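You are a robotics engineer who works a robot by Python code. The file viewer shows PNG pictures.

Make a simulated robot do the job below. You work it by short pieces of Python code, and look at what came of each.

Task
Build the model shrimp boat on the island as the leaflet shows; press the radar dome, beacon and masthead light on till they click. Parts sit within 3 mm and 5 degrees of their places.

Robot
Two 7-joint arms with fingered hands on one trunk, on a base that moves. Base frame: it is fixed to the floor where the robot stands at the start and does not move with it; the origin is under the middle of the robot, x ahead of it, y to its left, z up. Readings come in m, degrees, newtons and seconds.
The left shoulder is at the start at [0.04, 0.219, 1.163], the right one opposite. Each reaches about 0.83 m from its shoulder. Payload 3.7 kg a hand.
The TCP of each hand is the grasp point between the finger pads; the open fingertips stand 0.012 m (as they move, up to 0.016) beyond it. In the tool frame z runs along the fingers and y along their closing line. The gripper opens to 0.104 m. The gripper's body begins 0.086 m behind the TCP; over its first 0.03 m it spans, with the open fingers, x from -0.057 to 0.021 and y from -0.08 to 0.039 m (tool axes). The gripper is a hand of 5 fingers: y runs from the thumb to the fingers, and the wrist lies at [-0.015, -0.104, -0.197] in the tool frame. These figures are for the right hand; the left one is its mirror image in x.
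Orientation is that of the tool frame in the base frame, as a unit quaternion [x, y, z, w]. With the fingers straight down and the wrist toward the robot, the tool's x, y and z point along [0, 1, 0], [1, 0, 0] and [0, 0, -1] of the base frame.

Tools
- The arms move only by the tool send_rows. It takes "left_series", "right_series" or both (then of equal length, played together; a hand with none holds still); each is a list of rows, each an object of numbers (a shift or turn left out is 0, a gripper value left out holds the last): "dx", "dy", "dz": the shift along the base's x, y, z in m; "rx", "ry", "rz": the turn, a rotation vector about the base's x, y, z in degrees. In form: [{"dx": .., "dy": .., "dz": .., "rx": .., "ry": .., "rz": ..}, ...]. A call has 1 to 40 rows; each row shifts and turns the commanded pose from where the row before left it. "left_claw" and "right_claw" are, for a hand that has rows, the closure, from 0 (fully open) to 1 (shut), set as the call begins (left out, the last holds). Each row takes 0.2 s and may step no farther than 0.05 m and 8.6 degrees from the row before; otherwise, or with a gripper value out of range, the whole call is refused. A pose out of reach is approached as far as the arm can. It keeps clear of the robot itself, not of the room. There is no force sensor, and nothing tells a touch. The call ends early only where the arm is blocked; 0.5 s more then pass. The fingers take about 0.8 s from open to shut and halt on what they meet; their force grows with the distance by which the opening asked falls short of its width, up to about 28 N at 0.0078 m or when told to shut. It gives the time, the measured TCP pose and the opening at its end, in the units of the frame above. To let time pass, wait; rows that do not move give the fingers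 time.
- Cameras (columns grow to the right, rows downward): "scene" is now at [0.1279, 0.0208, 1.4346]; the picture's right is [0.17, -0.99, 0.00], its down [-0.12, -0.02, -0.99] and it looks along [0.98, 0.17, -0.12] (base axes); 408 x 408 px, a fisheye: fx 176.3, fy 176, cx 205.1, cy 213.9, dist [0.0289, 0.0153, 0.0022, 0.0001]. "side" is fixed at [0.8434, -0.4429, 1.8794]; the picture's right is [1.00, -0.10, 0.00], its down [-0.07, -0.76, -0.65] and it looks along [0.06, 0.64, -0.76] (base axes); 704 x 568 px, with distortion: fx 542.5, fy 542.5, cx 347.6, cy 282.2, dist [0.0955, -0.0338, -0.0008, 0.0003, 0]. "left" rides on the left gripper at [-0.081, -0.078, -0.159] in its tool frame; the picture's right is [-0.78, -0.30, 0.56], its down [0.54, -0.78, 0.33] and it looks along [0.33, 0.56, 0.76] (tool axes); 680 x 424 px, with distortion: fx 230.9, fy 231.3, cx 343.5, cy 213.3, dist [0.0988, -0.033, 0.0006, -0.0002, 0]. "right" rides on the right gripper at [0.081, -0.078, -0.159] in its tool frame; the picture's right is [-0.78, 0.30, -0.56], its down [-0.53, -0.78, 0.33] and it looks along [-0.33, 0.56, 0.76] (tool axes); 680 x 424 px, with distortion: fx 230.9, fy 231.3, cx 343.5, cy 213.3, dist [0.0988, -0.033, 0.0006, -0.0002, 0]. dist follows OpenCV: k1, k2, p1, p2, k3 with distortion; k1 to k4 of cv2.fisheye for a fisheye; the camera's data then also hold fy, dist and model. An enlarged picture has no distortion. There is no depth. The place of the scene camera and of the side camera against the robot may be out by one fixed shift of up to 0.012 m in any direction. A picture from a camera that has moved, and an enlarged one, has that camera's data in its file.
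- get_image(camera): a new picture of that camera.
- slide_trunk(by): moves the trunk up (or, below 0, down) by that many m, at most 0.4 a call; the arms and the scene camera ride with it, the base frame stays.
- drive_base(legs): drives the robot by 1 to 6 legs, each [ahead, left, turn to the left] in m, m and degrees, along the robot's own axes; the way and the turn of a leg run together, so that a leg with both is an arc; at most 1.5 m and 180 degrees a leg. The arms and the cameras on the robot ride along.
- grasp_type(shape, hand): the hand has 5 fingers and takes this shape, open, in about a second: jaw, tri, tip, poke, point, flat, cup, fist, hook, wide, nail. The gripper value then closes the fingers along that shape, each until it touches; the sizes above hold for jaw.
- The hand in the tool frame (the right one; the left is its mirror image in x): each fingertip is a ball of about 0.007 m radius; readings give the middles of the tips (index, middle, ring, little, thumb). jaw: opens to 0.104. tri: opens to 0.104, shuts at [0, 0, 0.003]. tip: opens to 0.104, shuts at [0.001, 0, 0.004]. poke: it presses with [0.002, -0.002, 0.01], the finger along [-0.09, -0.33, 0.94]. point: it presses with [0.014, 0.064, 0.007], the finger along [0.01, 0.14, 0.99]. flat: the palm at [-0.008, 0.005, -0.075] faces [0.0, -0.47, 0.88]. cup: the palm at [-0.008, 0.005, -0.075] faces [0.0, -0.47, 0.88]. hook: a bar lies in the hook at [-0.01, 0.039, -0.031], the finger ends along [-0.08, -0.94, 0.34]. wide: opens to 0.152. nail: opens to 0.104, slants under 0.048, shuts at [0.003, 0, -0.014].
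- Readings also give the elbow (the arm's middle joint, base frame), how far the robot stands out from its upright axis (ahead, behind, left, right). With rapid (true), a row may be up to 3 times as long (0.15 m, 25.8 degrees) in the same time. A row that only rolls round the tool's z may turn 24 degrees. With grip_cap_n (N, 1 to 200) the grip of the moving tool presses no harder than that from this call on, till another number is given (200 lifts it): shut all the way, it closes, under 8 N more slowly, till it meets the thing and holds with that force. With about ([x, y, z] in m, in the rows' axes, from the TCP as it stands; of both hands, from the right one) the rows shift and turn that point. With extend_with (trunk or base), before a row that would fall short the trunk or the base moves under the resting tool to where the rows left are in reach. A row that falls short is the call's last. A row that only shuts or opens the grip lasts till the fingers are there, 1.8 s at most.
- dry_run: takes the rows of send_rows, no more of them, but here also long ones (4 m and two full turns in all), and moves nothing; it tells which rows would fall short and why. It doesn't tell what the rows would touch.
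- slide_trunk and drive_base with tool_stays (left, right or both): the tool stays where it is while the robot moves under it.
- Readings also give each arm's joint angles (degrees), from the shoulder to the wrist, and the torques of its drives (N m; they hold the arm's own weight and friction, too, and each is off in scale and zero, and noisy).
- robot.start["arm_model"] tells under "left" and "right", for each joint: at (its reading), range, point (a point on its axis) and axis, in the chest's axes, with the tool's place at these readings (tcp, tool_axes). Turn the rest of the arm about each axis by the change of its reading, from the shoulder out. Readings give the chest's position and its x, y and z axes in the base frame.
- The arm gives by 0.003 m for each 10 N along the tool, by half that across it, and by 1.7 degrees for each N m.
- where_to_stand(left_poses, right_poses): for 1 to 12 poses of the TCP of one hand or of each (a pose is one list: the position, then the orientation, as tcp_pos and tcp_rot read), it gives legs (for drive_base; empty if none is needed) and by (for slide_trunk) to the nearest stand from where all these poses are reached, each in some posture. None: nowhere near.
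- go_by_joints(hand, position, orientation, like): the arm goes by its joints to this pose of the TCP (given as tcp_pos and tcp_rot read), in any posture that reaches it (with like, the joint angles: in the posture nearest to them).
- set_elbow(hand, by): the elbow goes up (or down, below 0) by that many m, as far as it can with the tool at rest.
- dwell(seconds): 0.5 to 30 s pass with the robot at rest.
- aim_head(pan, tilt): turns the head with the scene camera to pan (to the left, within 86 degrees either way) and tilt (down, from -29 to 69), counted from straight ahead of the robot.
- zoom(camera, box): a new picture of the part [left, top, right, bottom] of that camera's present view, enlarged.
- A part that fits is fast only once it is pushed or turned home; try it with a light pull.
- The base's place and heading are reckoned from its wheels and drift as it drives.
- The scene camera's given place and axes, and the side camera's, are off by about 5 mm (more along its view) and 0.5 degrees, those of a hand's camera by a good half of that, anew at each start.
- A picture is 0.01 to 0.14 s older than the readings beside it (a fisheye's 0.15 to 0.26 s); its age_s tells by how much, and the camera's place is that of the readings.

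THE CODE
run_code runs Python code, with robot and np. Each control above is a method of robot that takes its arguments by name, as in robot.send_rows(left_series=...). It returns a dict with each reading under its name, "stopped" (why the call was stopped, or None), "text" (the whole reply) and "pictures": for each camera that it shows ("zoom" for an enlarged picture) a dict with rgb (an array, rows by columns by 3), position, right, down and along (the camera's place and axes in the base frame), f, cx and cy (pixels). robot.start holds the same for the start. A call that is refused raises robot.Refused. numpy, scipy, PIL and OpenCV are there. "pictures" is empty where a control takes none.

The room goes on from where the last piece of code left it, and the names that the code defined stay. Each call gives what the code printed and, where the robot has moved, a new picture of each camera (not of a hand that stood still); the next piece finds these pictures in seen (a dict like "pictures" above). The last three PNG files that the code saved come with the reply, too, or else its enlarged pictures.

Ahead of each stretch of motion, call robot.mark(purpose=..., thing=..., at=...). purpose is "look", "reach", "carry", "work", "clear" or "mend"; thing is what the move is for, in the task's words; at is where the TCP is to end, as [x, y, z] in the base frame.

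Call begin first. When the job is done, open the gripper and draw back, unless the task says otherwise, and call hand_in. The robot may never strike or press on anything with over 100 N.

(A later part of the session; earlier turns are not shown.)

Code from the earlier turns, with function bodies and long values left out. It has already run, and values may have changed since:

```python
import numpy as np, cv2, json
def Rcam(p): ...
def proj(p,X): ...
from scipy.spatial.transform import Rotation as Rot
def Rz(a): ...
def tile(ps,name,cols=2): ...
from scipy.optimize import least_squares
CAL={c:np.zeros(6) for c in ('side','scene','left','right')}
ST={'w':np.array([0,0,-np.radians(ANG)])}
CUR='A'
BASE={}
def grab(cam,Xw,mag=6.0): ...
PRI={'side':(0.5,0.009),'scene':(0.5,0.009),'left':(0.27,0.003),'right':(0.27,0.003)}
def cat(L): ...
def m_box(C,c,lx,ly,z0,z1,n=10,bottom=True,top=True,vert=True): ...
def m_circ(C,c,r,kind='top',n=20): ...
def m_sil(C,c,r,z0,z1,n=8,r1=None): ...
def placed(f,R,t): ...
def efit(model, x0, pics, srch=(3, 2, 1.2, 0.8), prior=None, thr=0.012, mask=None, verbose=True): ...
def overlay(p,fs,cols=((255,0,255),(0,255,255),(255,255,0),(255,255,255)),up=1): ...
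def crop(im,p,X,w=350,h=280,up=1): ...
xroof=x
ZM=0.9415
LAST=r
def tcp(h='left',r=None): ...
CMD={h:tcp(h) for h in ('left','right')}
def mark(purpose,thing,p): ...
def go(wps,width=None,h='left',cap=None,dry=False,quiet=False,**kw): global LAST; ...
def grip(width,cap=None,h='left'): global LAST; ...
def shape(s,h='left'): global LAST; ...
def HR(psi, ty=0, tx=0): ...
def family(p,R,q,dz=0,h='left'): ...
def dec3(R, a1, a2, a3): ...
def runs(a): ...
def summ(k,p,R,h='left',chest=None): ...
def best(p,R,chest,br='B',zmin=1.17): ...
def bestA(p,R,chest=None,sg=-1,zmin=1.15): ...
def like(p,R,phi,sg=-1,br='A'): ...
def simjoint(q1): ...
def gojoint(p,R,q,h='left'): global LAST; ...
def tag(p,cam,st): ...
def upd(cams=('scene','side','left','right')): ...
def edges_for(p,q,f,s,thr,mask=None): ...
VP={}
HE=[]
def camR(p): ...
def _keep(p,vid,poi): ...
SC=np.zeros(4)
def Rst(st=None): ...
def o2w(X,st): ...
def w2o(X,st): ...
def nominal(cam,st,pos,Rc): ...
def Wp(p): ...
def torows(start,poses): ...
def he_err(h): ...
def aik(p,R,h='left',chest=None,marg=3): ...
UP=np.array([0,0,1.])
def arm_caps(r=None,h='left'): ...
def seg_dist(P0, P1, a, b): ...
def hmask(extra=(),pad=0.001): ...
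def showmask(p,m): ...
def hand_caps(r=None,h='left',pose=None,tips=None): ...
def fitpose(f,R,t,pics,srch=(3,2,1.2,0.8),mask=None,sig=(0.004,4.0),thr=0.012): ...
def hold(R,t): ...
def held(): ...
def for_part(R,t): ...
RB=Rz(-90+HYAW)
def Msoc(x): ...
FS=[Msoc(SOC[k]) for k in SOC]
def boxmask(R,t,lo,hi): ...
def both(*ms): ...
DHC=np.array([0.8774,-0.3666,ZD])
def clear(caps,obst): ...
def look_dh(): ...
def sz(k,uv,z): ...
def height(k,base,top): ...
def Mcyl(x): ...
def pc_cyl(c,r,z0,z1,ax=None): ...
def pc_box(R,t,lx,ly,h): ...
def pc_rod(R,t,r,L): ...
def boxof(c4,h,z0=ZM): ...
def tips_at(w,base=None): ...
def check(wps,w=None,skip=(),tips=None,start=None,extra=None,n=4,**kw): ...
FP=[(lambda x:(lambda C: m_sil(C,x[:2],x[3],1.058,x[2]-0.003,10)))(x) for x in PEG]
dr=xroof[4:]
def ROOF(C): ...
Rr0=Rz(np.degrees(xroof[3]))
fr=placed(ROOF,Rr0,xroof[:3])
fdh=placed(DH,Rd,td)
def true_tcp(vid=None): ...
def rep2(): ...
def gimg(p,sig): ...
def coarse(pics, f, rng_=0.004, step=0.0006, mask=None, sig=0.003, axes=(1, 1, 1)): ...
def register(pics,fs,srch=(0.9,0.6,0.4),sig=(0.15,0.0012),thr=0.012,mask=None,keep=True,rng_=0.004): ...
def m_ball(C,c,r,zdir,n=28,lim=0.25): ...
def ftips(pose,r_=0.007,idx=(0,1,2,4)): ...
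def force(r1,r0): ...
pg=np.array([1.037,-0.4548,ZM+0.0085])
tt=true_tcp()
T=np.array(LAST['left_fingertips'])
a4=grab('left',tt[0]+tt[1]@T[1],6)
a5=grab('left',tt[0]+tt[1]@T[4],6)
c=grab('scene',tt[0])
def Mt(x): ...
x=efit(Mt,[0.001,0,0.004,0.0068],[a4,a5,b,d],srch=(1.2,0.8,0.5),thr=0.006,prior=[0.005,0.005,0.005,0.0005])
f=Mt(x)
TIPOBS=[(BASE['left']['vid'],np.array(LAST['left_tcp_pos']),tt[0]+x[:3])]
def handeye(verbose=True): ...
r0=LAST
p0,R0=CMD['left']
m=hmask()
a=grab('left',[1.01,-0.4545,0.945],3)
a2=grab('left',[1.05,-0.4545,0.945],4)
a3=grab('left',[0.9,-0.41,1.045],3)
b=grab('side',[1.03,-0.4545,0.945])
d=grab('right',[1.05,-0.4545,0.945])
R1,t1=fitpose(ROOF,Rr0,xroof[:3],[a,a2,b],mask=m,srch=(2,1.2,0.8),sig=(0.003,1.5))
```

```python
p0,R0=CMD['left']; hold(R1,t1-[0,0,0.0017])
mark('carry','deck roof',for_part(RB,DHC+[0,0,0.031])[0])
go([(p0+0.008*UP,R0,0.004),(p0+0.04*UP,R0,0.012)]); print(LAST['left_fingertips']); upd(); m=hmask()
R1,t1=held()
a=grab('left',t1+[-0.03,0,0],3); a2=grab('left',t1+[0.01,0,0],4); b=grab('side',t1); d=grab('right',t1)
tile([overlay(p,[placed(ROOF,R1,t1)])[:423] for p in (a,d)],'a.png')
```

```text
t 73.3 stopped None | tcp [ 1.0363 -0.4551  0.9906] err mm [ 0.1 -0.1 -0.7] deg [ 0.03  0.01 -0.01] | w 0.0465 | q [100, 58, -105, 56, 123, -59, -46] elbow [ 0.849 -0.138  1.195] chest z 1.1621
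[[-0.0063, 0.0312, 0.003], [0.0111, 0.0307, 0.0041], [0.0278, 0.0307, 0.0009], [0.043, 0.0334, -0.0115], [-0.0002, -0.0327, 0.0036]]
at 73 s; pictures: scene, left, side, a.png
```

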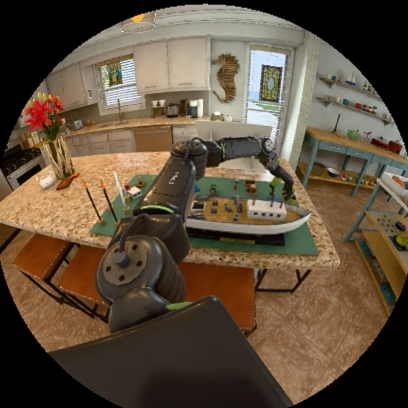

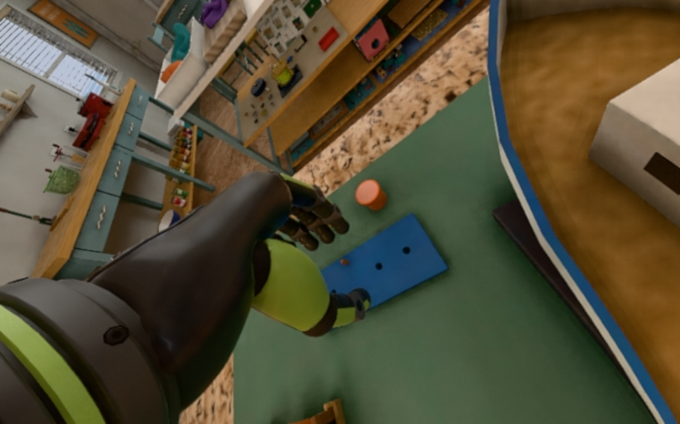

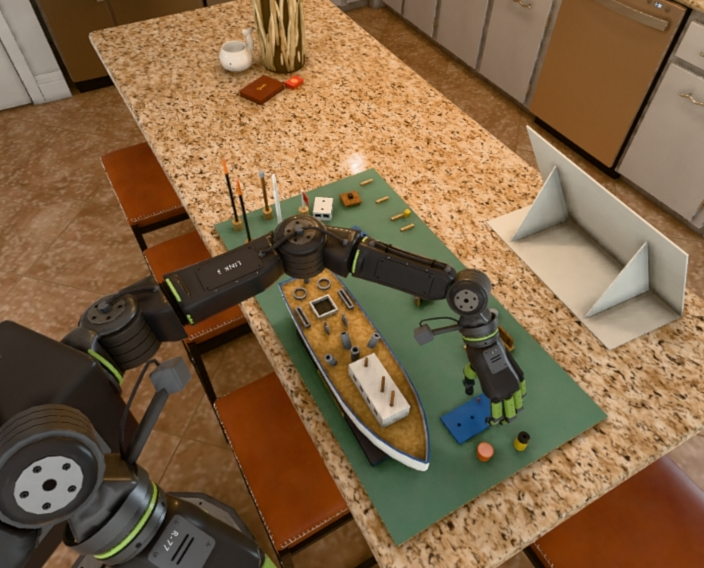

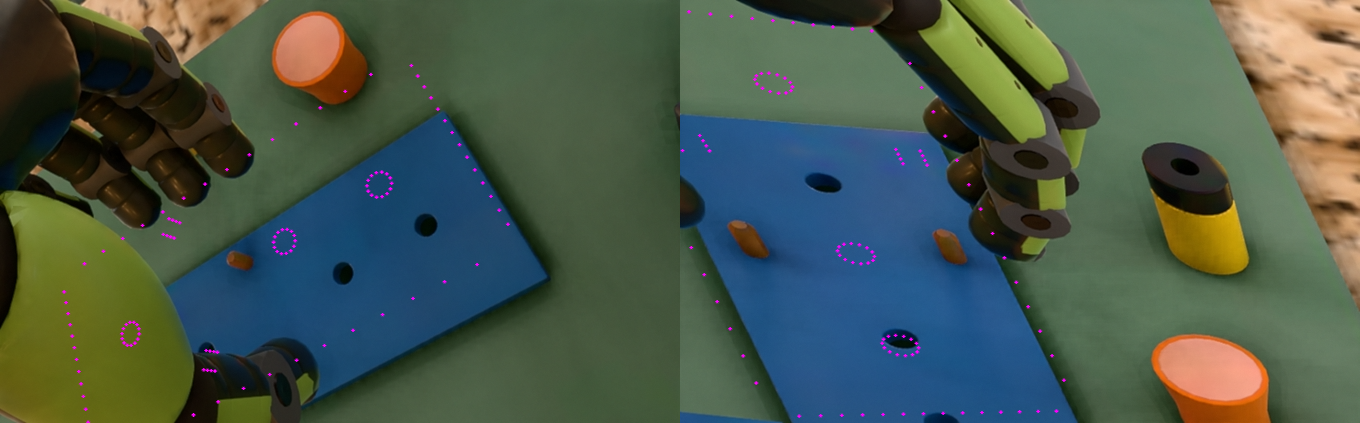

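```python
R1,t1=fitpose(ROOF,Rr0,xroof[:3],[b,a,a2],mask=m,srch=(3,2,1.2,0.8),sig=([0.003,0.003,0.0005],[0.1,0.1,2]))
mark('mend','deck roof',pg)
shape('nail'); upd(); tt=tcp(); T=np.array(LAST['left_fingertips'])
a4=grab('left',tt[0],2.5); d=grab('right',tt[0]+0.02*UP,4); c=grab('scene',tt[0]+0.03*UP)
tile([a4,d,c],'a.png')
```

```text
fit: [('side', 38, 44, 0.07), ('left', 39, 49, 0.07), ('left', 27, 37, 0.05)]
  pose [ 1.0393 -0.4525  0.94  ] moved [ 1.4  1.8 -1.6] [-0.15 -0.01  1.01] | yaw -178.14 up [-0.01  0.15]
tips [[-0.0003, 0.0565, 0.0015], [0.0091, -0.0038, -0.0449], [0.0247, -0.0073, -0.052], [0.0368, -0.0097, -0.0578], [-0.0006, -0.0587, 0.0015]]
at 76 s; pictures: scene, left, side, a.png
```

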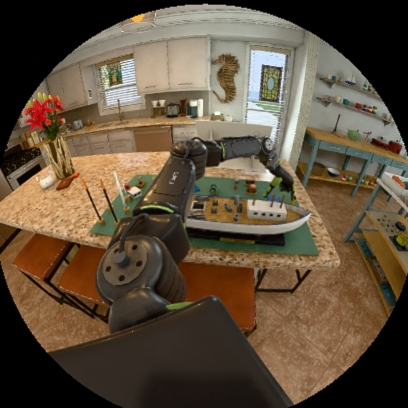

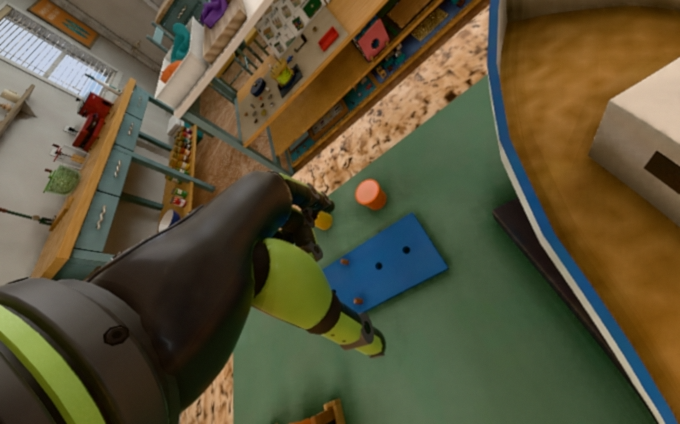

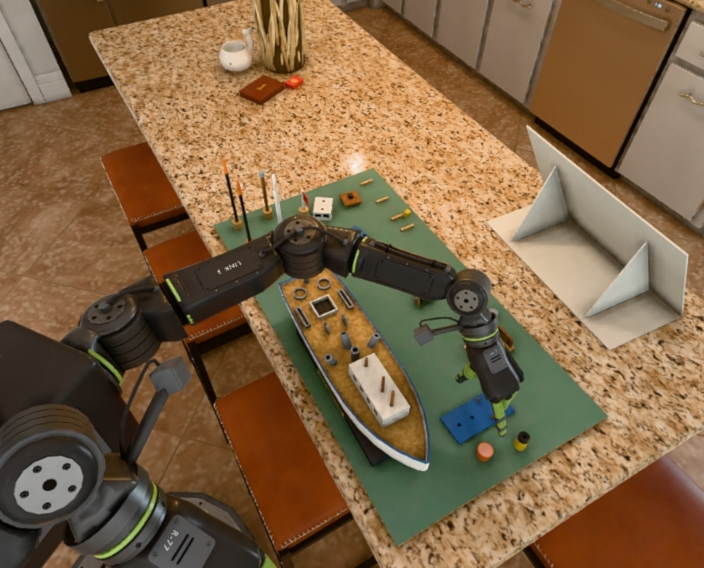

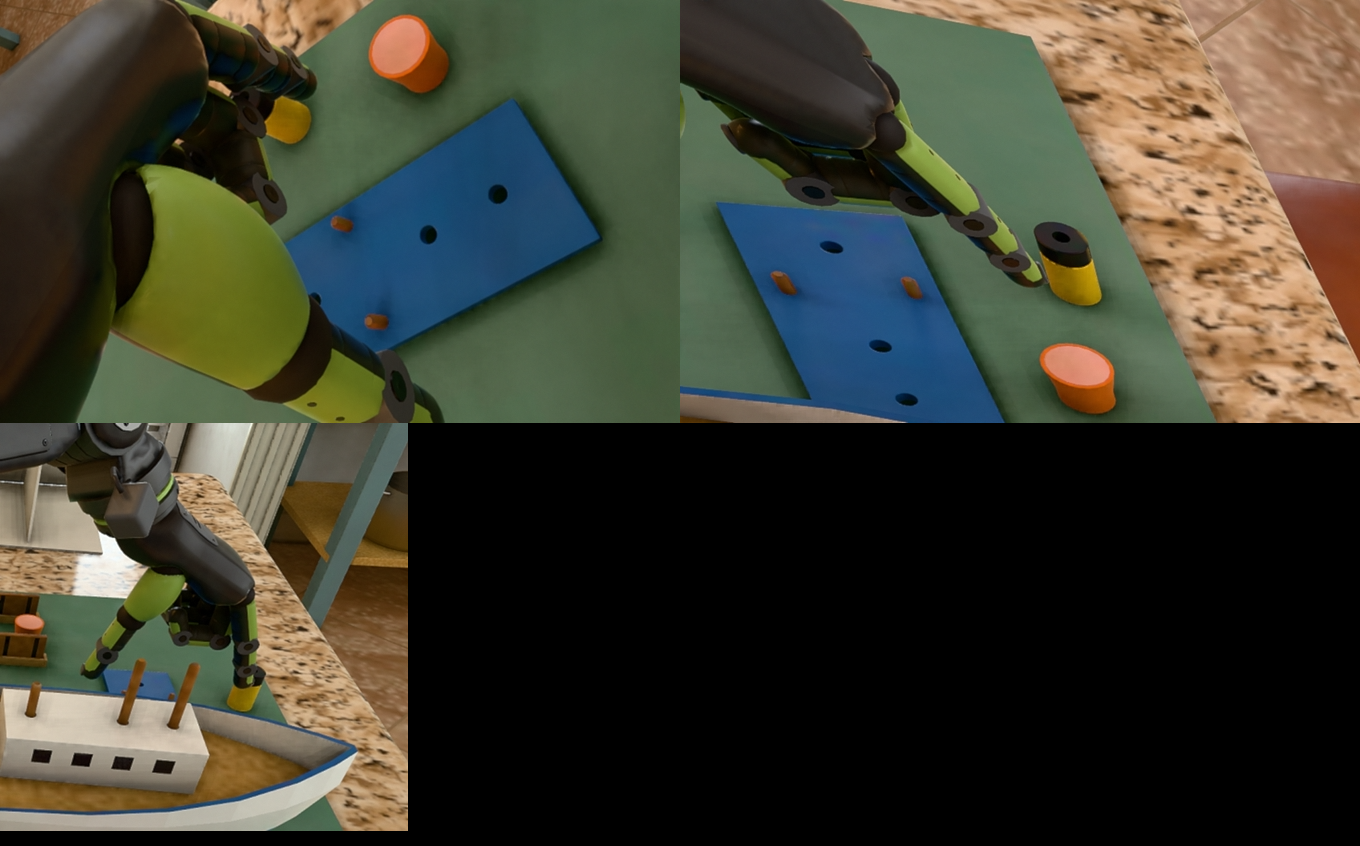

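```python
def hand_caps(r=None,h='left',pose=None,tips=None):
    r=r or LAST; T=np.array(r[h+'_fingertips']) if tips is None else np.array(tips); p,R=pose or tcp(h,r); C=[]
    for i,kx in enumerate((-0.009,0.010,0.028,0.044)):
        K=np.array([kx,0.027,-0.074 if i<3 else -0.078])
        if T[i][2]<-0.035:
            dz=(0,0,-0.005,-0.012)[i]; A=np.array([kx,0.036,-0.035+dz]); B=np.array([T[i][0],0.008,-0.031+dz]); C+=[(K,A,0.010),(A,B,0.009),(B,T[i],0.008)]; continue
        d=T[i]-K; Lf=0.090 if i<3 else 0.074; n=np.array([0,d[2],-d[1]]); n/=np.linalg.norm(n)
        M=K+0.5*d+n*min(0.028,np.sqrt(max(Lf**2-d@d,0))/2*0.85); C+=[(K,M,0.010),(M,T[i],0.0075)]
    B=np.array([-0.001,-0.028,-0.092]); M=B+0.62*(T[4]-B)+np.array([0,-0.006,0]); C+=[(B,B+0.55*(M-B),0.0185),(M,T[4],0.008),(B,M,0.0115)]
    for x in (-0.003,0.018,0.039): C.append((np.array([x,0.018,-0.09]),np.array([0.015+(x-0.018)*0.7,-0.045,-0.118]),0.02))
    C+=[(np.array([0.015,-0.05,-0.125]),np.array([0.015,-0.104,-0.197]),0.04),(np.array([-0.081,-0.078,-0.165]),np.array([-0.085,-0.088,-0.178]),0.022)]
    s=1+SC[0]; return [(p+s*R@a,p+s*R@b,rr) for a,b,rr in C]
def tips_at(w,base=None):
    T=np.array(base if base is not None else LAST['left_fingertips']).copy(); d=w/2+0.007-T[0,1]
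    for i in range(4):
        if T[i,2]>-0.035: T[i,1]+=d
    T[4,1]=-w/2-0.007; return T
Rr1,tr1=fitpose(ROOF,Rz(-178.14),np.array([1.0388,-0.4527,0.9416]),[b],mask=m,srch=(1.5,1,0.6),sig=([0.003,0.003,0.00001],[0.001,0.001,2])); fr=placed(ROOF,Rr1,tr1)
yaw=np.degrees(np.arctan2(Rr1[1,0],Rr1[0,0])); Rg=HR(yaw+90); pg=np.array([tr1[0]+0.0005,tr1[1]-0.0005,ZM+0.0135])
go([(pg+0.02*UP,Rg,0.008),(pg,Rg,0.006)],width=0.069); print(LAST['left_fingertips']); upd(); m=hmask(); r0=LAST
a=grab('left',[1.01,-0.4545,0.945],3); a2=grab('left',[1.05,-0.4545,0.945],3); a3=grab('left',[0.9,-0.41,1.045],3)
register([a,a2,a3],[fr,fdh],mask=m); rep2(); tt=true_tcp(); T=np.array(LAST['left_fingertips'])
a4=grab('left',tt[0]+tt[1]@T[0],6); a5=grab('left',tt[0]+tt[1]@T[4],6); b=grab('side',tt[0]); d=grab('right',tt[0]); f=ftips(tt,0.0065,(0,4))
tile([overlay(a4,[f,fr]),overlay(a5,[f,fr]),crop(overlay(b,[f],up=2),b,tt[0]+tt[1]@T[0],680,423,2),d],'a.png')
```

```text
fit: [('side', 37, 44, 0.1)]
  pose [ 1.0386 -0.453   0.9416] moved [-0.2 -0.3 -0. ] [-0.  0. -0.] | yaw -178.14 up [0. 0.]
t 79.9 stopped None | tcp [ 1.0395 -0.4532  0.9547] err mm [ 0.5  0.3 -0.3] deg [0.04 0.12 0.19] | w 0.0697 | q [96, 58, -106, 56, 126, -55, -48] elbow [ 0.851 -0.143  1.184] chest z 1.1645
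[[0.0, 0.0408, 0.0019], [0.0092, -0.0036, -0.047], [0.0252, -0.007, -0.055], [0.0363, -0.0081, -0.0624], [0.0012, -0.0416, 0.0009]]
  reg ('left', 14) inl 142/142 things seemed off by [ 3.5  0.8 -1.6] rot [ 0.49 -0.27  0.01]
  true tcp [ 1.036  -0.4539  0.9562] minus cmd [-3.  -0.5  1.2] [-0.45  0.4   0.17]
at 80 s; pictures: scene, left, side, a.png
```

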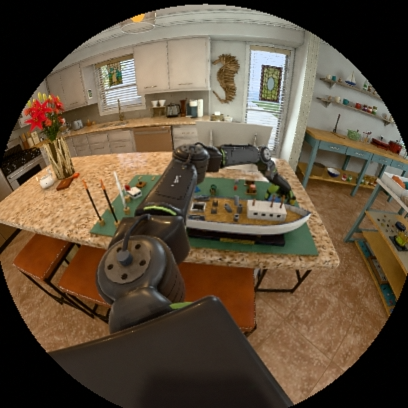

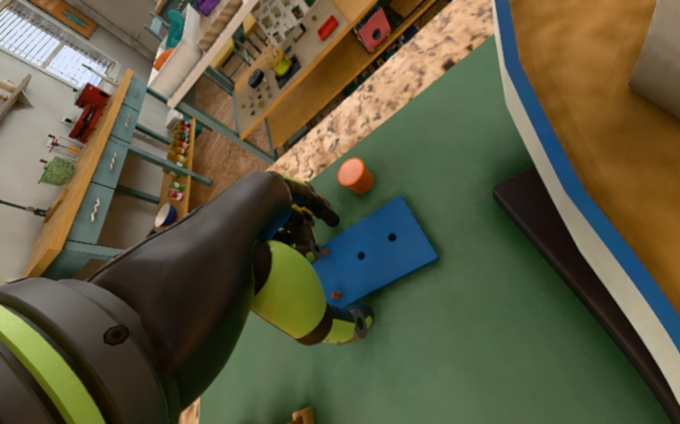

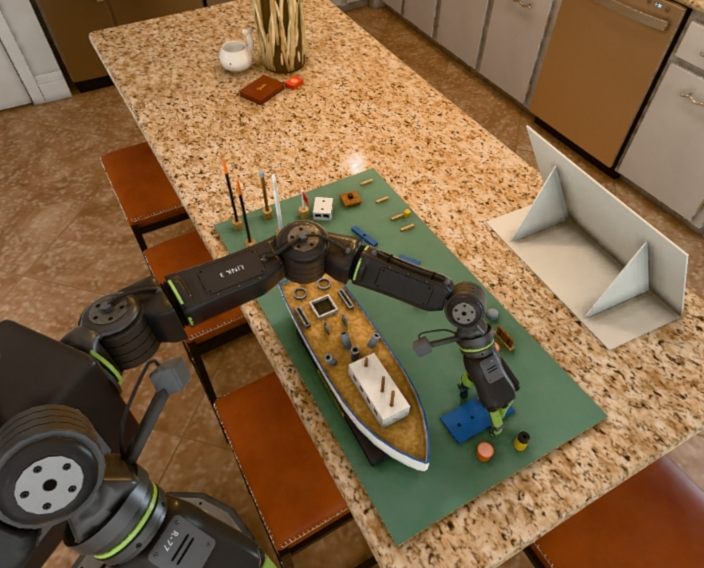

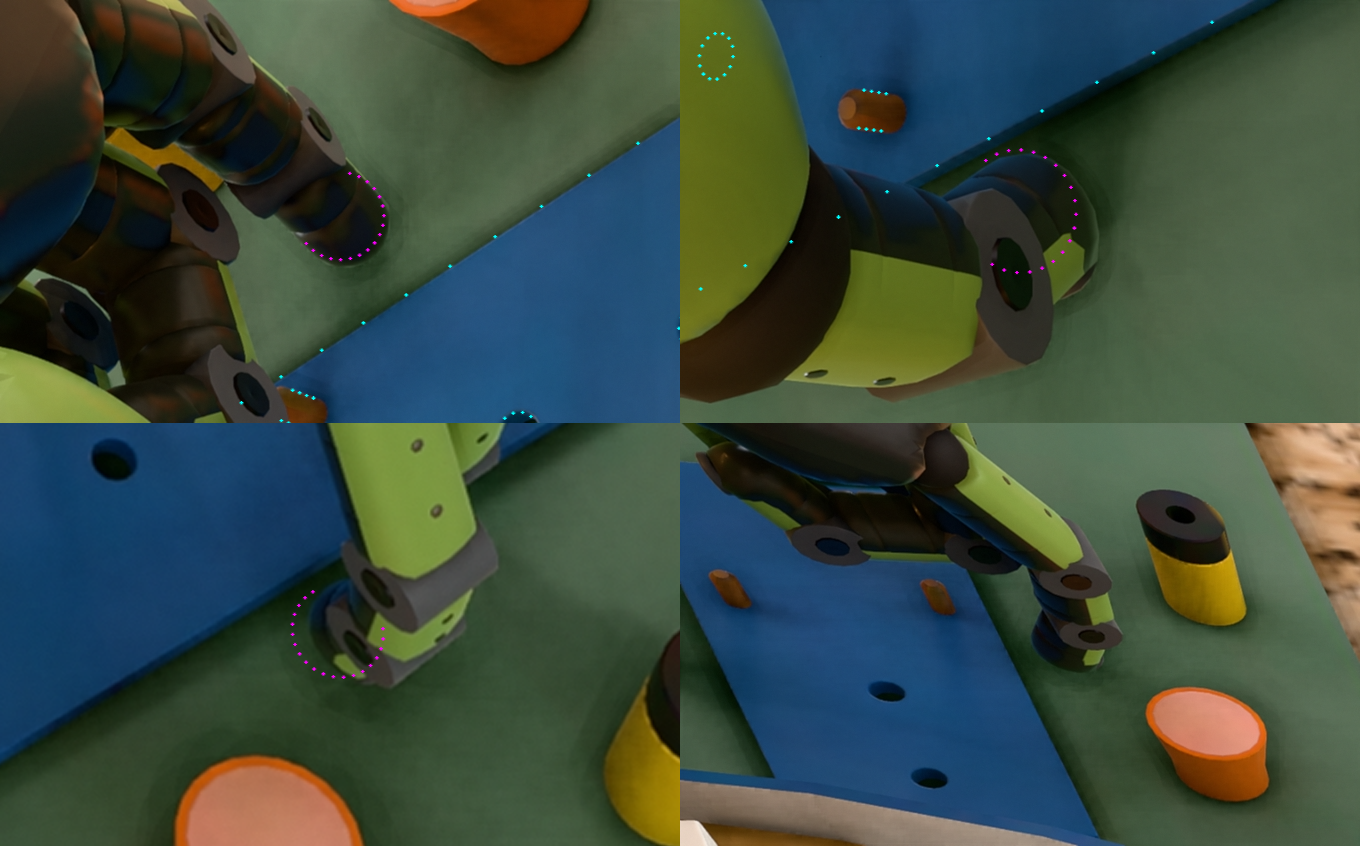

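```python
HE[:]=[h for h in HE if h['vid']!=BASE['left']['vid']]; VP.pop(BASE['left']['vid'])
def fitpose(f,R,t,pics,srch=(1.2,0.8,0.5),mask=None,sig=(0.004,4.0),thr=0.012,rng_=0.004,quiet=False):
    st=np.broadcast_to(sig[0],3); t=np.array(t,float)
    t0=coarse(pics,placed(f,R,t),rng_,max(0.0005,rng_/8),mask,sig=rng_,axes=st>1e-4) if rng_ else np.zeros(3)
    M=lambda x: placed(f,Rot.from_rotvec(x[3:]).as_matrix()@R,t+x[:3])
    sr=np.radians(np.broadcast_to(sig[1],3)); x=efit(M,np.r_[t0,0,0,0],pics,srch=srch,mask=mask,prior=list(st)+list(sr),thr=thr,verbose=not quiet)
    R2=Rot.from_rotvec(x[3:]).as_matrix()@R
    if not quiet: print('  pose',t+x[:3],'moved',(1000*x[:3]).round(1),np.degrees(x[3:]).round(2),'| yaw %.2f'%np.degrees(np.arctan2(R2[1,0],R2[0,0])),'up',np.degrees(R2[:2,2]).round(2))
    return R2,t+x[:3]
FLAT=([0.004,0.004,1e-6],[1e-4,1e-4,3])
b=grab('side',[1.04,-0.4545,0.945]); d=grab('right',[1.055,-0.4545,0.945])
Rr1,tr1=fitpose(ROOF,Rr1,tr1,[b,d],mask=m,sig=FLAT); fr=placed(ROOF,Rr1,tr1)
register([a,a2,a3],[fr,fdh],mask=m); e=rep2()
tile([overlay(p,[fr])[:423] for p in (b,d)],'a.png')
```

```text
fit: [('side', 55, 67, 0.15), ('right', 30, 45, 0.25)]
  pose [ 1.0416 -0.4524  0.9416] moved [ 3.1  0.5 -0. ] [ 0.   -0.    0.61] | yaw -177.53 up [0. 0.]
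  reg ('left', 14) inl 139/139 things seemed off by [ 0.3  0.7 -1.3] rot [ 0.69 -0.16 -0.61]
  true tcp [ 1.0392 -0.4535  0.9559] minus cmd [ 0.1 -0.1  0.9] [-0.64  0.28  0.8 ]
at 80 s; pictures: a.png
```

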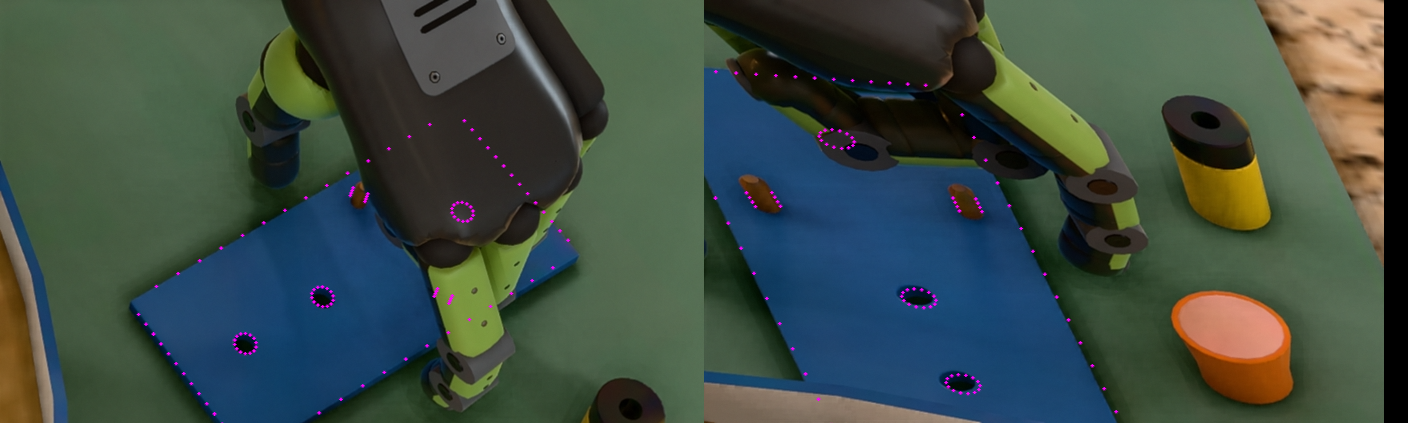

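```python
CHAN=[None]
def base_img(p):
    im=np.sqrt(p['rgb'].astype(np.float32)/255)
    if CHAN[0] is not None: im=np.repeat((im@np.array(CHAN[0],np.float32))[...,None],3,2)
    return im
def fimg(p):
    k='fl'+str(CHAN[0])
    if k not in p: p[k]=cv2.GaussianBlur(base_img(p),(0,0),1.0)
    return p[k]
def gimg(p,sig):
    k='g%.1f'%sig+str(CHAN[0])
    if k not in p:
        im=cv2.GaussianBlur(base_img(p),(0,0),sig); p[k]=(cv2.Sobel(im,-1,1,0)/8*sig,cv2.Sobel(im,-1,0,1)/8*sig)
    return p[k]
class chan:
    def __init__(s,c): s.c=c
    def __enter__(s): CHAN[0]=s.c
    def __exit__(s,*a): CHAN[0]=None
BLUE=(-0.6,0,1.0)
HE[:]=[h for h in HE if h['vid']!=BASE['left']['vid']]; VP.pop(BASE['left']['vid'])
with chan(BLUE):
    Rr1,tr1=fitpose(ROOF,Rz(-178.2),tr1,[b],mask=m,sig=FLAT,srch=(1.5,1,0.6)); fr=placed(ROOF,Rr1,tr1)
    register([a,a2,a3],[fr,fdh],mask=m,keep=False); e=rep2()
tile([overlay(p,[fr])[:423] for p in (b,a)],'a.png')
```

```text
fit: [('side', 30, 43, 0.1)]
  pose [ 1.04   -0.4541  0.9416] moved [-1.6 -1.7 -0. ] [-0.    0.    0.07] | yaw -178.13 up [0. 0.]
  reg ('left', 14) inl 97/138 things seemed off by [ 1.8  1.9 -1.7] rot [ 0.02 -0.12  0.11]
  true tcp [ 1.0377 -0.4552  0.9564] minus cmd [-1.3 -1.7  1.4] [0.02 0.24 0.08]
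at 80 s; pictures: a.png
```

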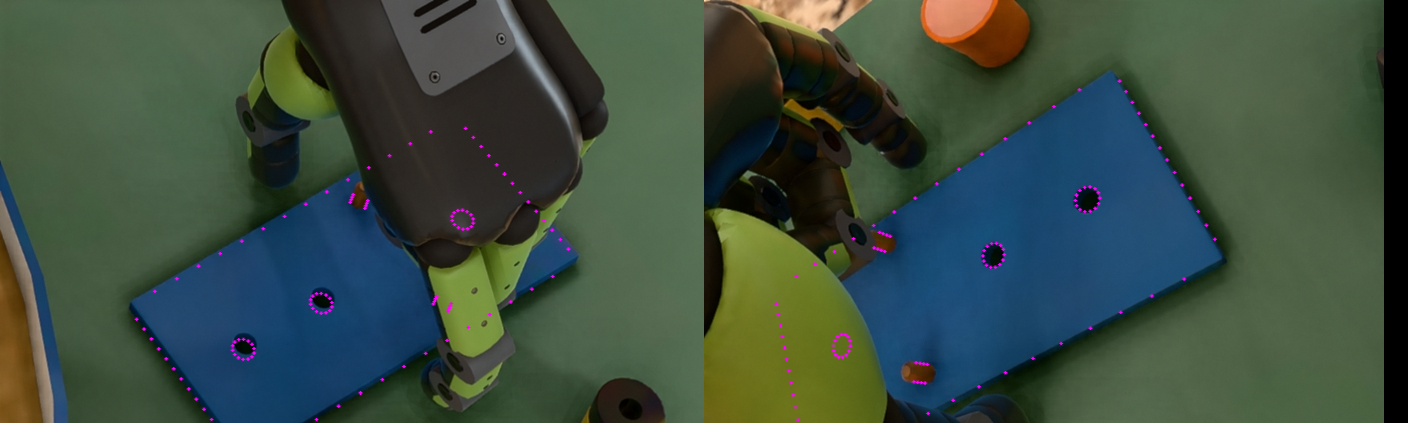

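```python
def ROOF(C):
    L=[m_box(C,(0,0),dr[0],dr[1],0,dr[2],14,vert=False)]+[m_circ(C,(x,0,dr[2]),dr[6],'hole',16) for x in dr[3:6]]
    for s in (1,-1): L.append(m_sil(C,(dr[7],s*dr[8]),dr[9],dr[2]+0.001,dr[2]+0.007,4))
    return cat(L)
def score(pics,f,mask=None):
    S=0;N=0
    for p in pics:
        q=Wp(p); P,T,v=f(q['position']); cc=(P-q['position'])@q['along']; uv=np.atleast_2d(proj(q,P)); h,w=p['rgb'].shape[:2]; v=v&(cc>0.02)&(uv[:,0]>3)&(uv[:,0]<w-4)&(uv[:,1]>3)&(uv[:,1]<h-4)
        if mask: v=v&mask(p,q,P,uv)
        if not v.any(): continue
        t2=(np.atleast_2d(proj(q,P+1e-4*T))-uv)[v]; t2/=np.linalg.norm(t2,axis=1)[:,None]+1e-12; gx,gy=gimg(p,1.5); U,V=np.rint(uv[v]).astype(int).T
        gn=np.linalg.norm(-gx[V,U]*t2[:,1,None]+gy[V,U]*t2[:,0,None],axis=1); gt=np.linalg.norm(gx[V,U]*t2[:,0,None]+gy[V,U]*t2[:,1,None],axis=1)
        S+=np.minimum(np.maximum(gn-gt,0),0.05).sum(); N+=v.sum()
    return S/max(N,1)/0.05
def fitmulti(f,R,t,pics,rots=((0,0,0),),piv=None,**k):
    out=[]
    for w in rots:
        dR=Rot.from_rotvec(np.radians(w)).as_matrix(); tt_=t if piv is None else piv+dR@(t-piv)
        R2,t2=fitpose(f,dR@R,tt_,pics,quiet=True,**k); out.append((score(pics,placed(f,R2,t2),k.get('mask')),R2,t2))
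    print('  scores',[round(o[0],2) for o in out]); _,R2,t2=max(out,key=lambda o:o[0]); k['rng_']=0; k['srch']=(0.6,0.4)
    return fitpose(f,R2,t2,pics,**k)
VP.pop(BASE['left']['vid'])
Rr1,tr1=fitmulti(ROOF,Rz(-178.2),np.array([1.041,-0.453,0.9416]),[b],rots=[(0,0,w) for w in (-1,-0.5,0,0.5,1)],mask=m,sig=FLAT); fr=placed(ROOF,Rr1,tr1)
register([a,a2,a3],[fr,fdh],mask=m,keep=False); e=rep2()
tile([overlay(p,[fr])[:423] for p in (b,a)],'a.png')
```

```text
scores [np.float64(0.98), np.float64(0.98), np.float64(0.98), np.float64(0.98), np.float64(0.98)]
  fit: [('side', 90, 92, 0.04)]
  pose [ 1.0417 -0.4529  0.9416] moved [-0.  0. -0.] [-0.  0. -0.] | yaw -178.16 up [0. 0.]
  reg ('left', 14) inl 174/189 things seemed off by [ 0.6  0.6 -1.9] rot [ 0.12 -0.37  0.02]
  true tcp [ 1.039  -0.4538  0.9564] minus cmd [-0.  -0.4  1.4] [-0.08  0.49  0.17]
at 80 s; pictures: a.png
```

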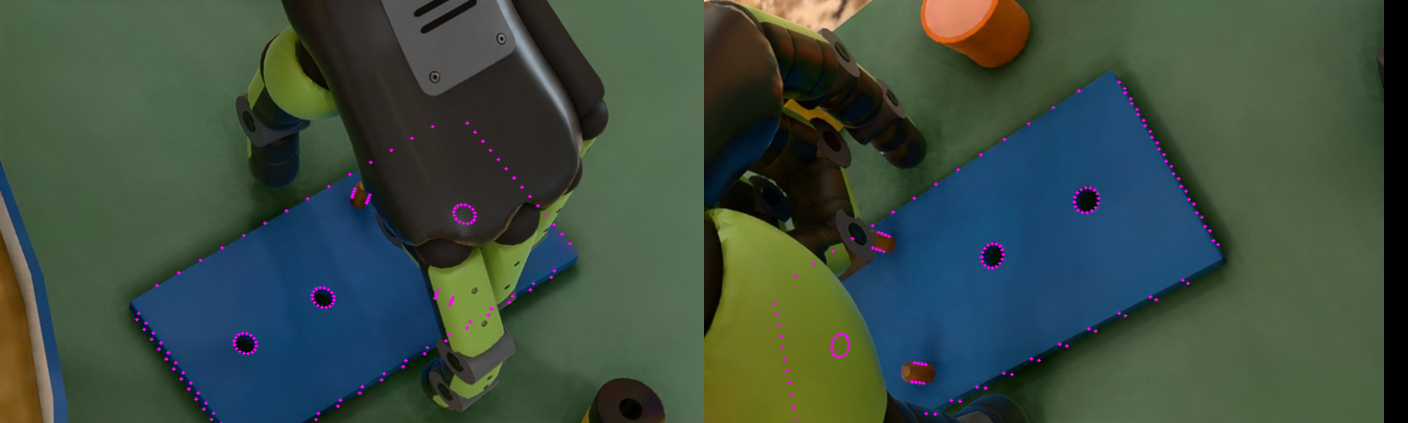

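```python
import types
def _sc(gn,gt): return np.sqrt(np.clip(gn-gt-0.005,0,0.2))
def coarse(pics,f,rng_=0.004,step=0.0006,mask=None,sig=0.003,axes=(1,1,1)):
    g=np.arange(-rng_,rng_+1e-9,step); O=np.stack(np.meshgrid(*[g if a else [0.] for a in axes]),-1).reshape(-1,3); S=np.zeros(len(O)); N=0
    for p in pics:
        q=Wp(p); P,T,v=f(q['position']); Rq=Rcam(q); cc=(P-q['position'])@Rq.T; v=v&(cc[:,2]>0.02)
        uv=np.atleast_2d(proj(q,P)); h,w=p['rgb'].shape[:2]; v=v&(uv[:,0]>3)&(uv[:,0]<w-4)&(uv[:,1]>3)&(uv[:,1]<h-4)
        if mask: v=v&mask(p,q,P,uv)
        if not v.any(): continue
        t2=(np.atleast_2d(proj(q,P+1e-4*T))-uv)[v]; t2/=np.linalg.norm(t2,axis=1)[:,None]+1e-12
        gx,gy=gimg(p,float(np.clip(round(0.45*step*q['f']/cc[v,2].mean()*2)/2,1,4)))
        C=cc[v][None]+(O@Rq.T)[:,None]; U=np.clip(np.rint(q['f']*C[...,0]/C[...,2]+q['cx']).astype(int),0,w-1); V=np.clip(np.rint(q['f']*C[...,1]/C[...,2]+q['cy']).astype(int),0,h-1)
        GX=gx[V,U]; GY=gy[V,U]; gn=np.linalg.norm(-GX*t2[None,:,1,None]+GY*t2[None,:,0,None],axis=2); gt=np.linalg.norm(GX*t2[None,:,0,None]+GY*t2[None,:,1,None],axis=2)
        S+=_sc(gn,gt).sum(1); N+=v.sum()
    if N==0: return np.zeros(3)
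    S=S/S.max()-0.03*(O**2).sum(1)/sig**2; return O[S.argmax()]
def score(pics,f,mask=None):
    S=0;N=0
    for p in pics:
        q=Wp(p); P,T,v=f(q['position']); cc=(P-q['position'])@q['along']; uv=np.atleast_2d(proj(q,P)); h,w=p['rgb'].shape[:2]; v=v&(cc>0.02)&(uv[:,0]>3)&(uv[:,0]<w-4)&(uv[:,1]>3)&(uv[:,1]<h-4)
        if mask: v=v&mask(p,q,P,uv)
        if not v.any(): continue
        t2=(np.atleast_2d(proj(q,P+1e-4*T))-uv)[v]; t2/=np.linalg.norm(t2,axis=1)[:,None]+1e-12; gx,gy=gimg(p,1.5); U,V=np.rint(uv[v]).astype(int).T
        gn=np.linalg.norm(-gx[V,U]*t2[:,1,None]+gy[V,U]*t2[:,0,None],axis=1); gt=np.linalg.norm(gx[V,U]*t2[:,0,None]+gy[V,U]*t2[:,1,None],axis=1)
        S+=_sc(gn,gt).sum(); N+=v.sum()
    return float(S/max(N,1)/np.sqrt(0.2))
pg=np.array([1.042,-0.4528,ZM+0.0075])
go([(pg+0.004*UP,Rg,0.002),(pg,Rg,0.002)]); force(LAST,r0); print(LAST['left_fingertips'])
```

```text
t 81.2 stopped None | tcp [ 1.0426 -0.4536  0.9513] err mm [ 0.6 -0.8  2.3] deg [0.04 0.12 0.19] | w 0.0696 | q [95, 58, -105, 54, 126, -55, -49] elbow [ 0.851 -0.146  1.183] chest z 1.1639
  dtorque [-1.52 -0.42 -0.66 -0.1  -0.16 -0.3   0.01] force on hand ~ [-0.3  0.8  2.9]
[[0.0, 0.0408, 0.0019], [0.0092, -0.0036, -0.047], [0.0252, -0.007, -0.055], [0.0363, -0.0081, -0.0624], [0.0012, -0.0416, 0.0009]]
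at 81 s; pictures: scene, left, side
```

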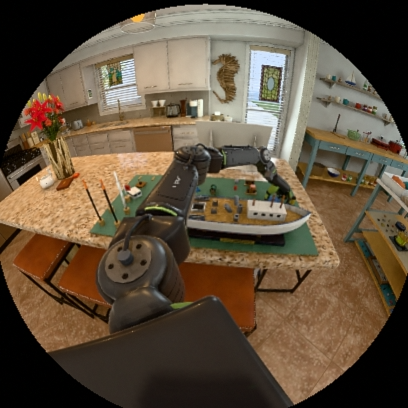

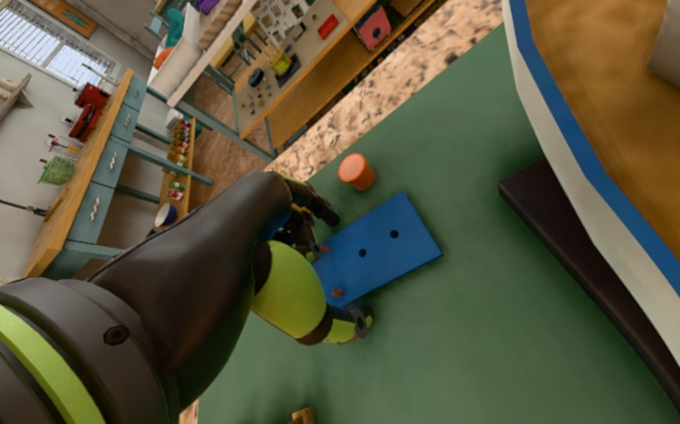

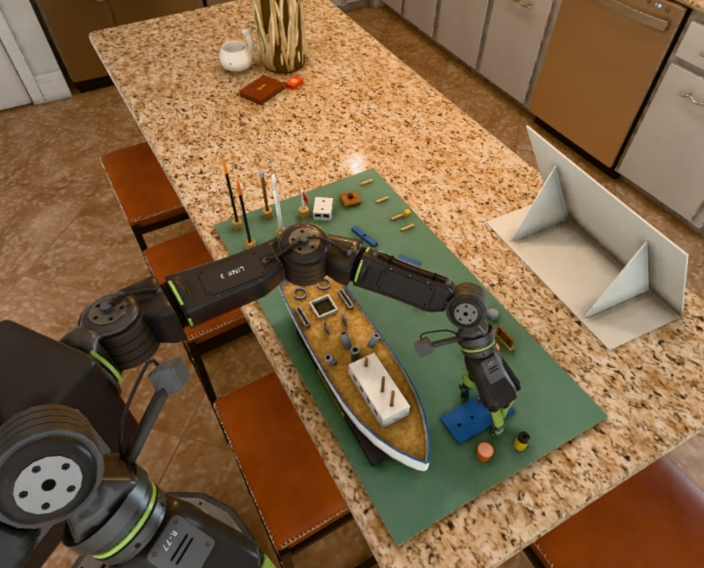

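```python
grip(0.0,cap=5); force(LAST,r0); upd(); m=hmask(); tt=tcp(); T=np.array(LAST['left_fingertips'])
a4=grab('left',tt[0]+tt[1]@T[0],6); a5=grab('left',tt[0]+tt[1]@T[4],6); b=grab('side',tt[0]); d=grab('right',tt[0])
R1,t1=fitpose(ROOF,Rr1,tr1,[b],mask=m,sig=FLAT)
tile([a4,a5,b[:,:] if False else overlay(b,[placed(ROOF,R1,t1)])[60:483],d],'a.png')
```

```text
t 81.9 stopped None | tcp [ 1.0414 -0.4531  0.9469] err mm [-0.6 -0.3 -2.1] deg [0.04 0.12 0.19] | w 0.0533 | q [94, 58, -105, 54, 126, -55, -49] elbow [ 0.851 -0.145  1.182] chest z 1.1637
tips [[-0.0005, 0.0328, -0.0111], [0.0092, -0.0036, -0.047], [0.0252, -0.007, -0.055], [0.0363, -0.0081, -0.0624], [0.0002, -0.0353, -0.0099]]
  dtorque [ 0.22  0.5  -0.1  -0.14  0.01 -0.03  0.1 ] force on hand ~ [ 0.1 -1.  -0.7]
  fit: [('side', 85, 85, 0.05)]
  pose [ 1.0417 -0.4529  0.9416] moved [-0. -0. -0.] [-0.    0.   -0.05] | yaw -178.22 up [0. 0.]
at 84 s; pictures: scene, left, side, a.png
```

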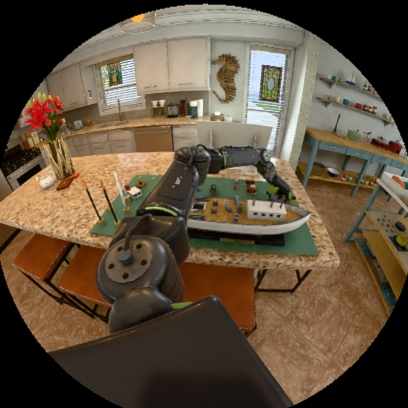

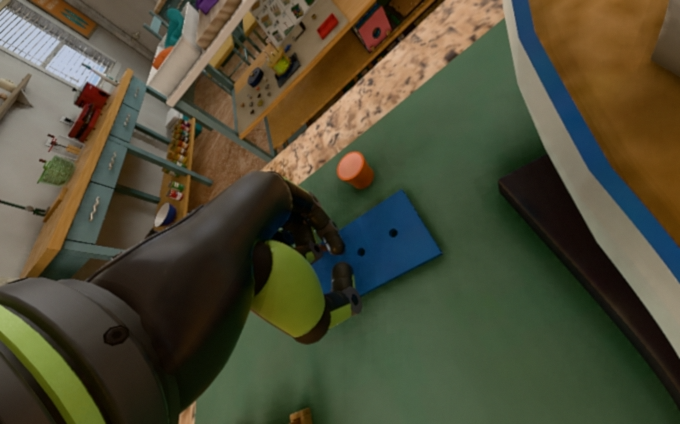

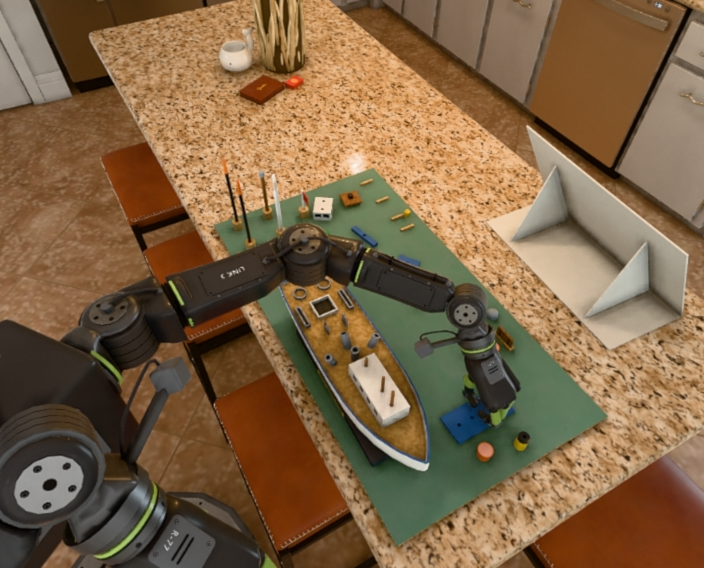

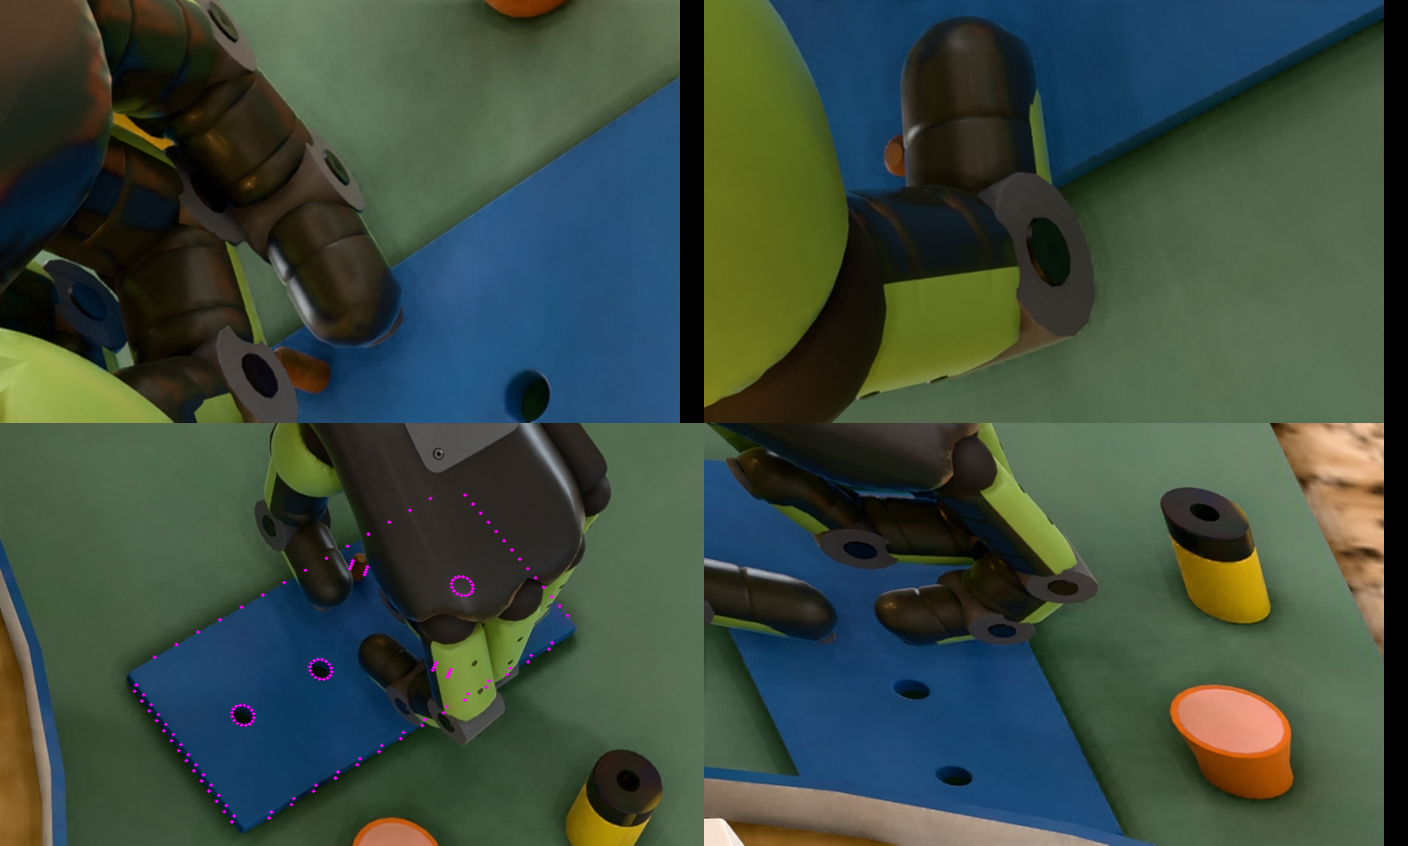

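```python
a=grab('left',[1.01,-0.4545,0.945],3); a2=grab('left',[1.05,-0.4545,0.945],3); a3=grab('left',[0.9,-0.41,1.045],3)
register([a,a2,a3],[fr,fdh],mask=m,keep=False); e=rep2()
p0,R0=CMD['left']; go([(p0+0.004*UP,R0,0.004)],width=0.061,cap=10); print(LAST['left_fingertips'])
upd(); m=hmask(); r0=LAST
a=grab('left',[1.01,-0.4545,0.945],3); a2=grab('left',[1.05,-0.4545,0.945],3); a3=grab('left',[0.9,-0.41,1.045],3)
register([a,a2,a3],[fr,fdh],mask=m,keep=False); e=rep2(); tt=true_tcp(); T=np.array(LAST['left_fingertips']); f=ftips(tt,0.0065,(0,4))
a4=grab('left',tt[0]+tt[1]@T[0],6); a5=grab('left',tt[0]+tt[1]@T[4],6); b=grab('side',tt[0]); d=grab('right',tt[0]); register([d],[fr],mask=m,keep=False)
tile([overlay(a4,[f,fr]),overlay(a5,[f,fr]),overlay(b,[f,fr])[60:483],overlay(d,[f,fr])],'a.png')
```

```text
reg ('left', 15) inl 162/167 things seemed off by [ 0.8 -0.  -0. ] rot [-0.02 -0.29  0.11]
  true tcp [ 1.0406 -0.4531  0.9467] minus cmd [-1.4 -0.3 -2.3] [0.07 0.41 0.07]
t 84.6 stopped None | tcp [ 1.0416 -0.4524  0.9523] err mm [-0.4  0.4 -0.7] deg [0.04 0.12 0.19] | w 0.0603 | q [95, 58, -105, 54, 126, -55, -49] elbow [ 0.85  -0.145  1.185] chest z 1.1638
[[0.0001, 0.0369, -0.0032], [0.0092, -0.0036, -0.047], [0.0252, -0.007, -0.055], [0.0363, -0.0081, -0.0624], [0.0027, -0.0379, -0.0049]]
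  reg ('left', 16) inl 176/187 things seemed off by [-0.6 -0.2  0.4] rot [-0.06 -0.19  0.16]
  true tcp [ 1.0422 -0.4523  0.9517] minus cmd [ 0.2  0.5 -1.3] [0.1  0.31 0.02]
  reg ('right', 16) inl 66/67 things seemed off by [-0.5 -0.5 -0.7] rot [ 0.04  0.08 -0.1 ]
at 85 s; pictures: scene, left, side, a.png
```

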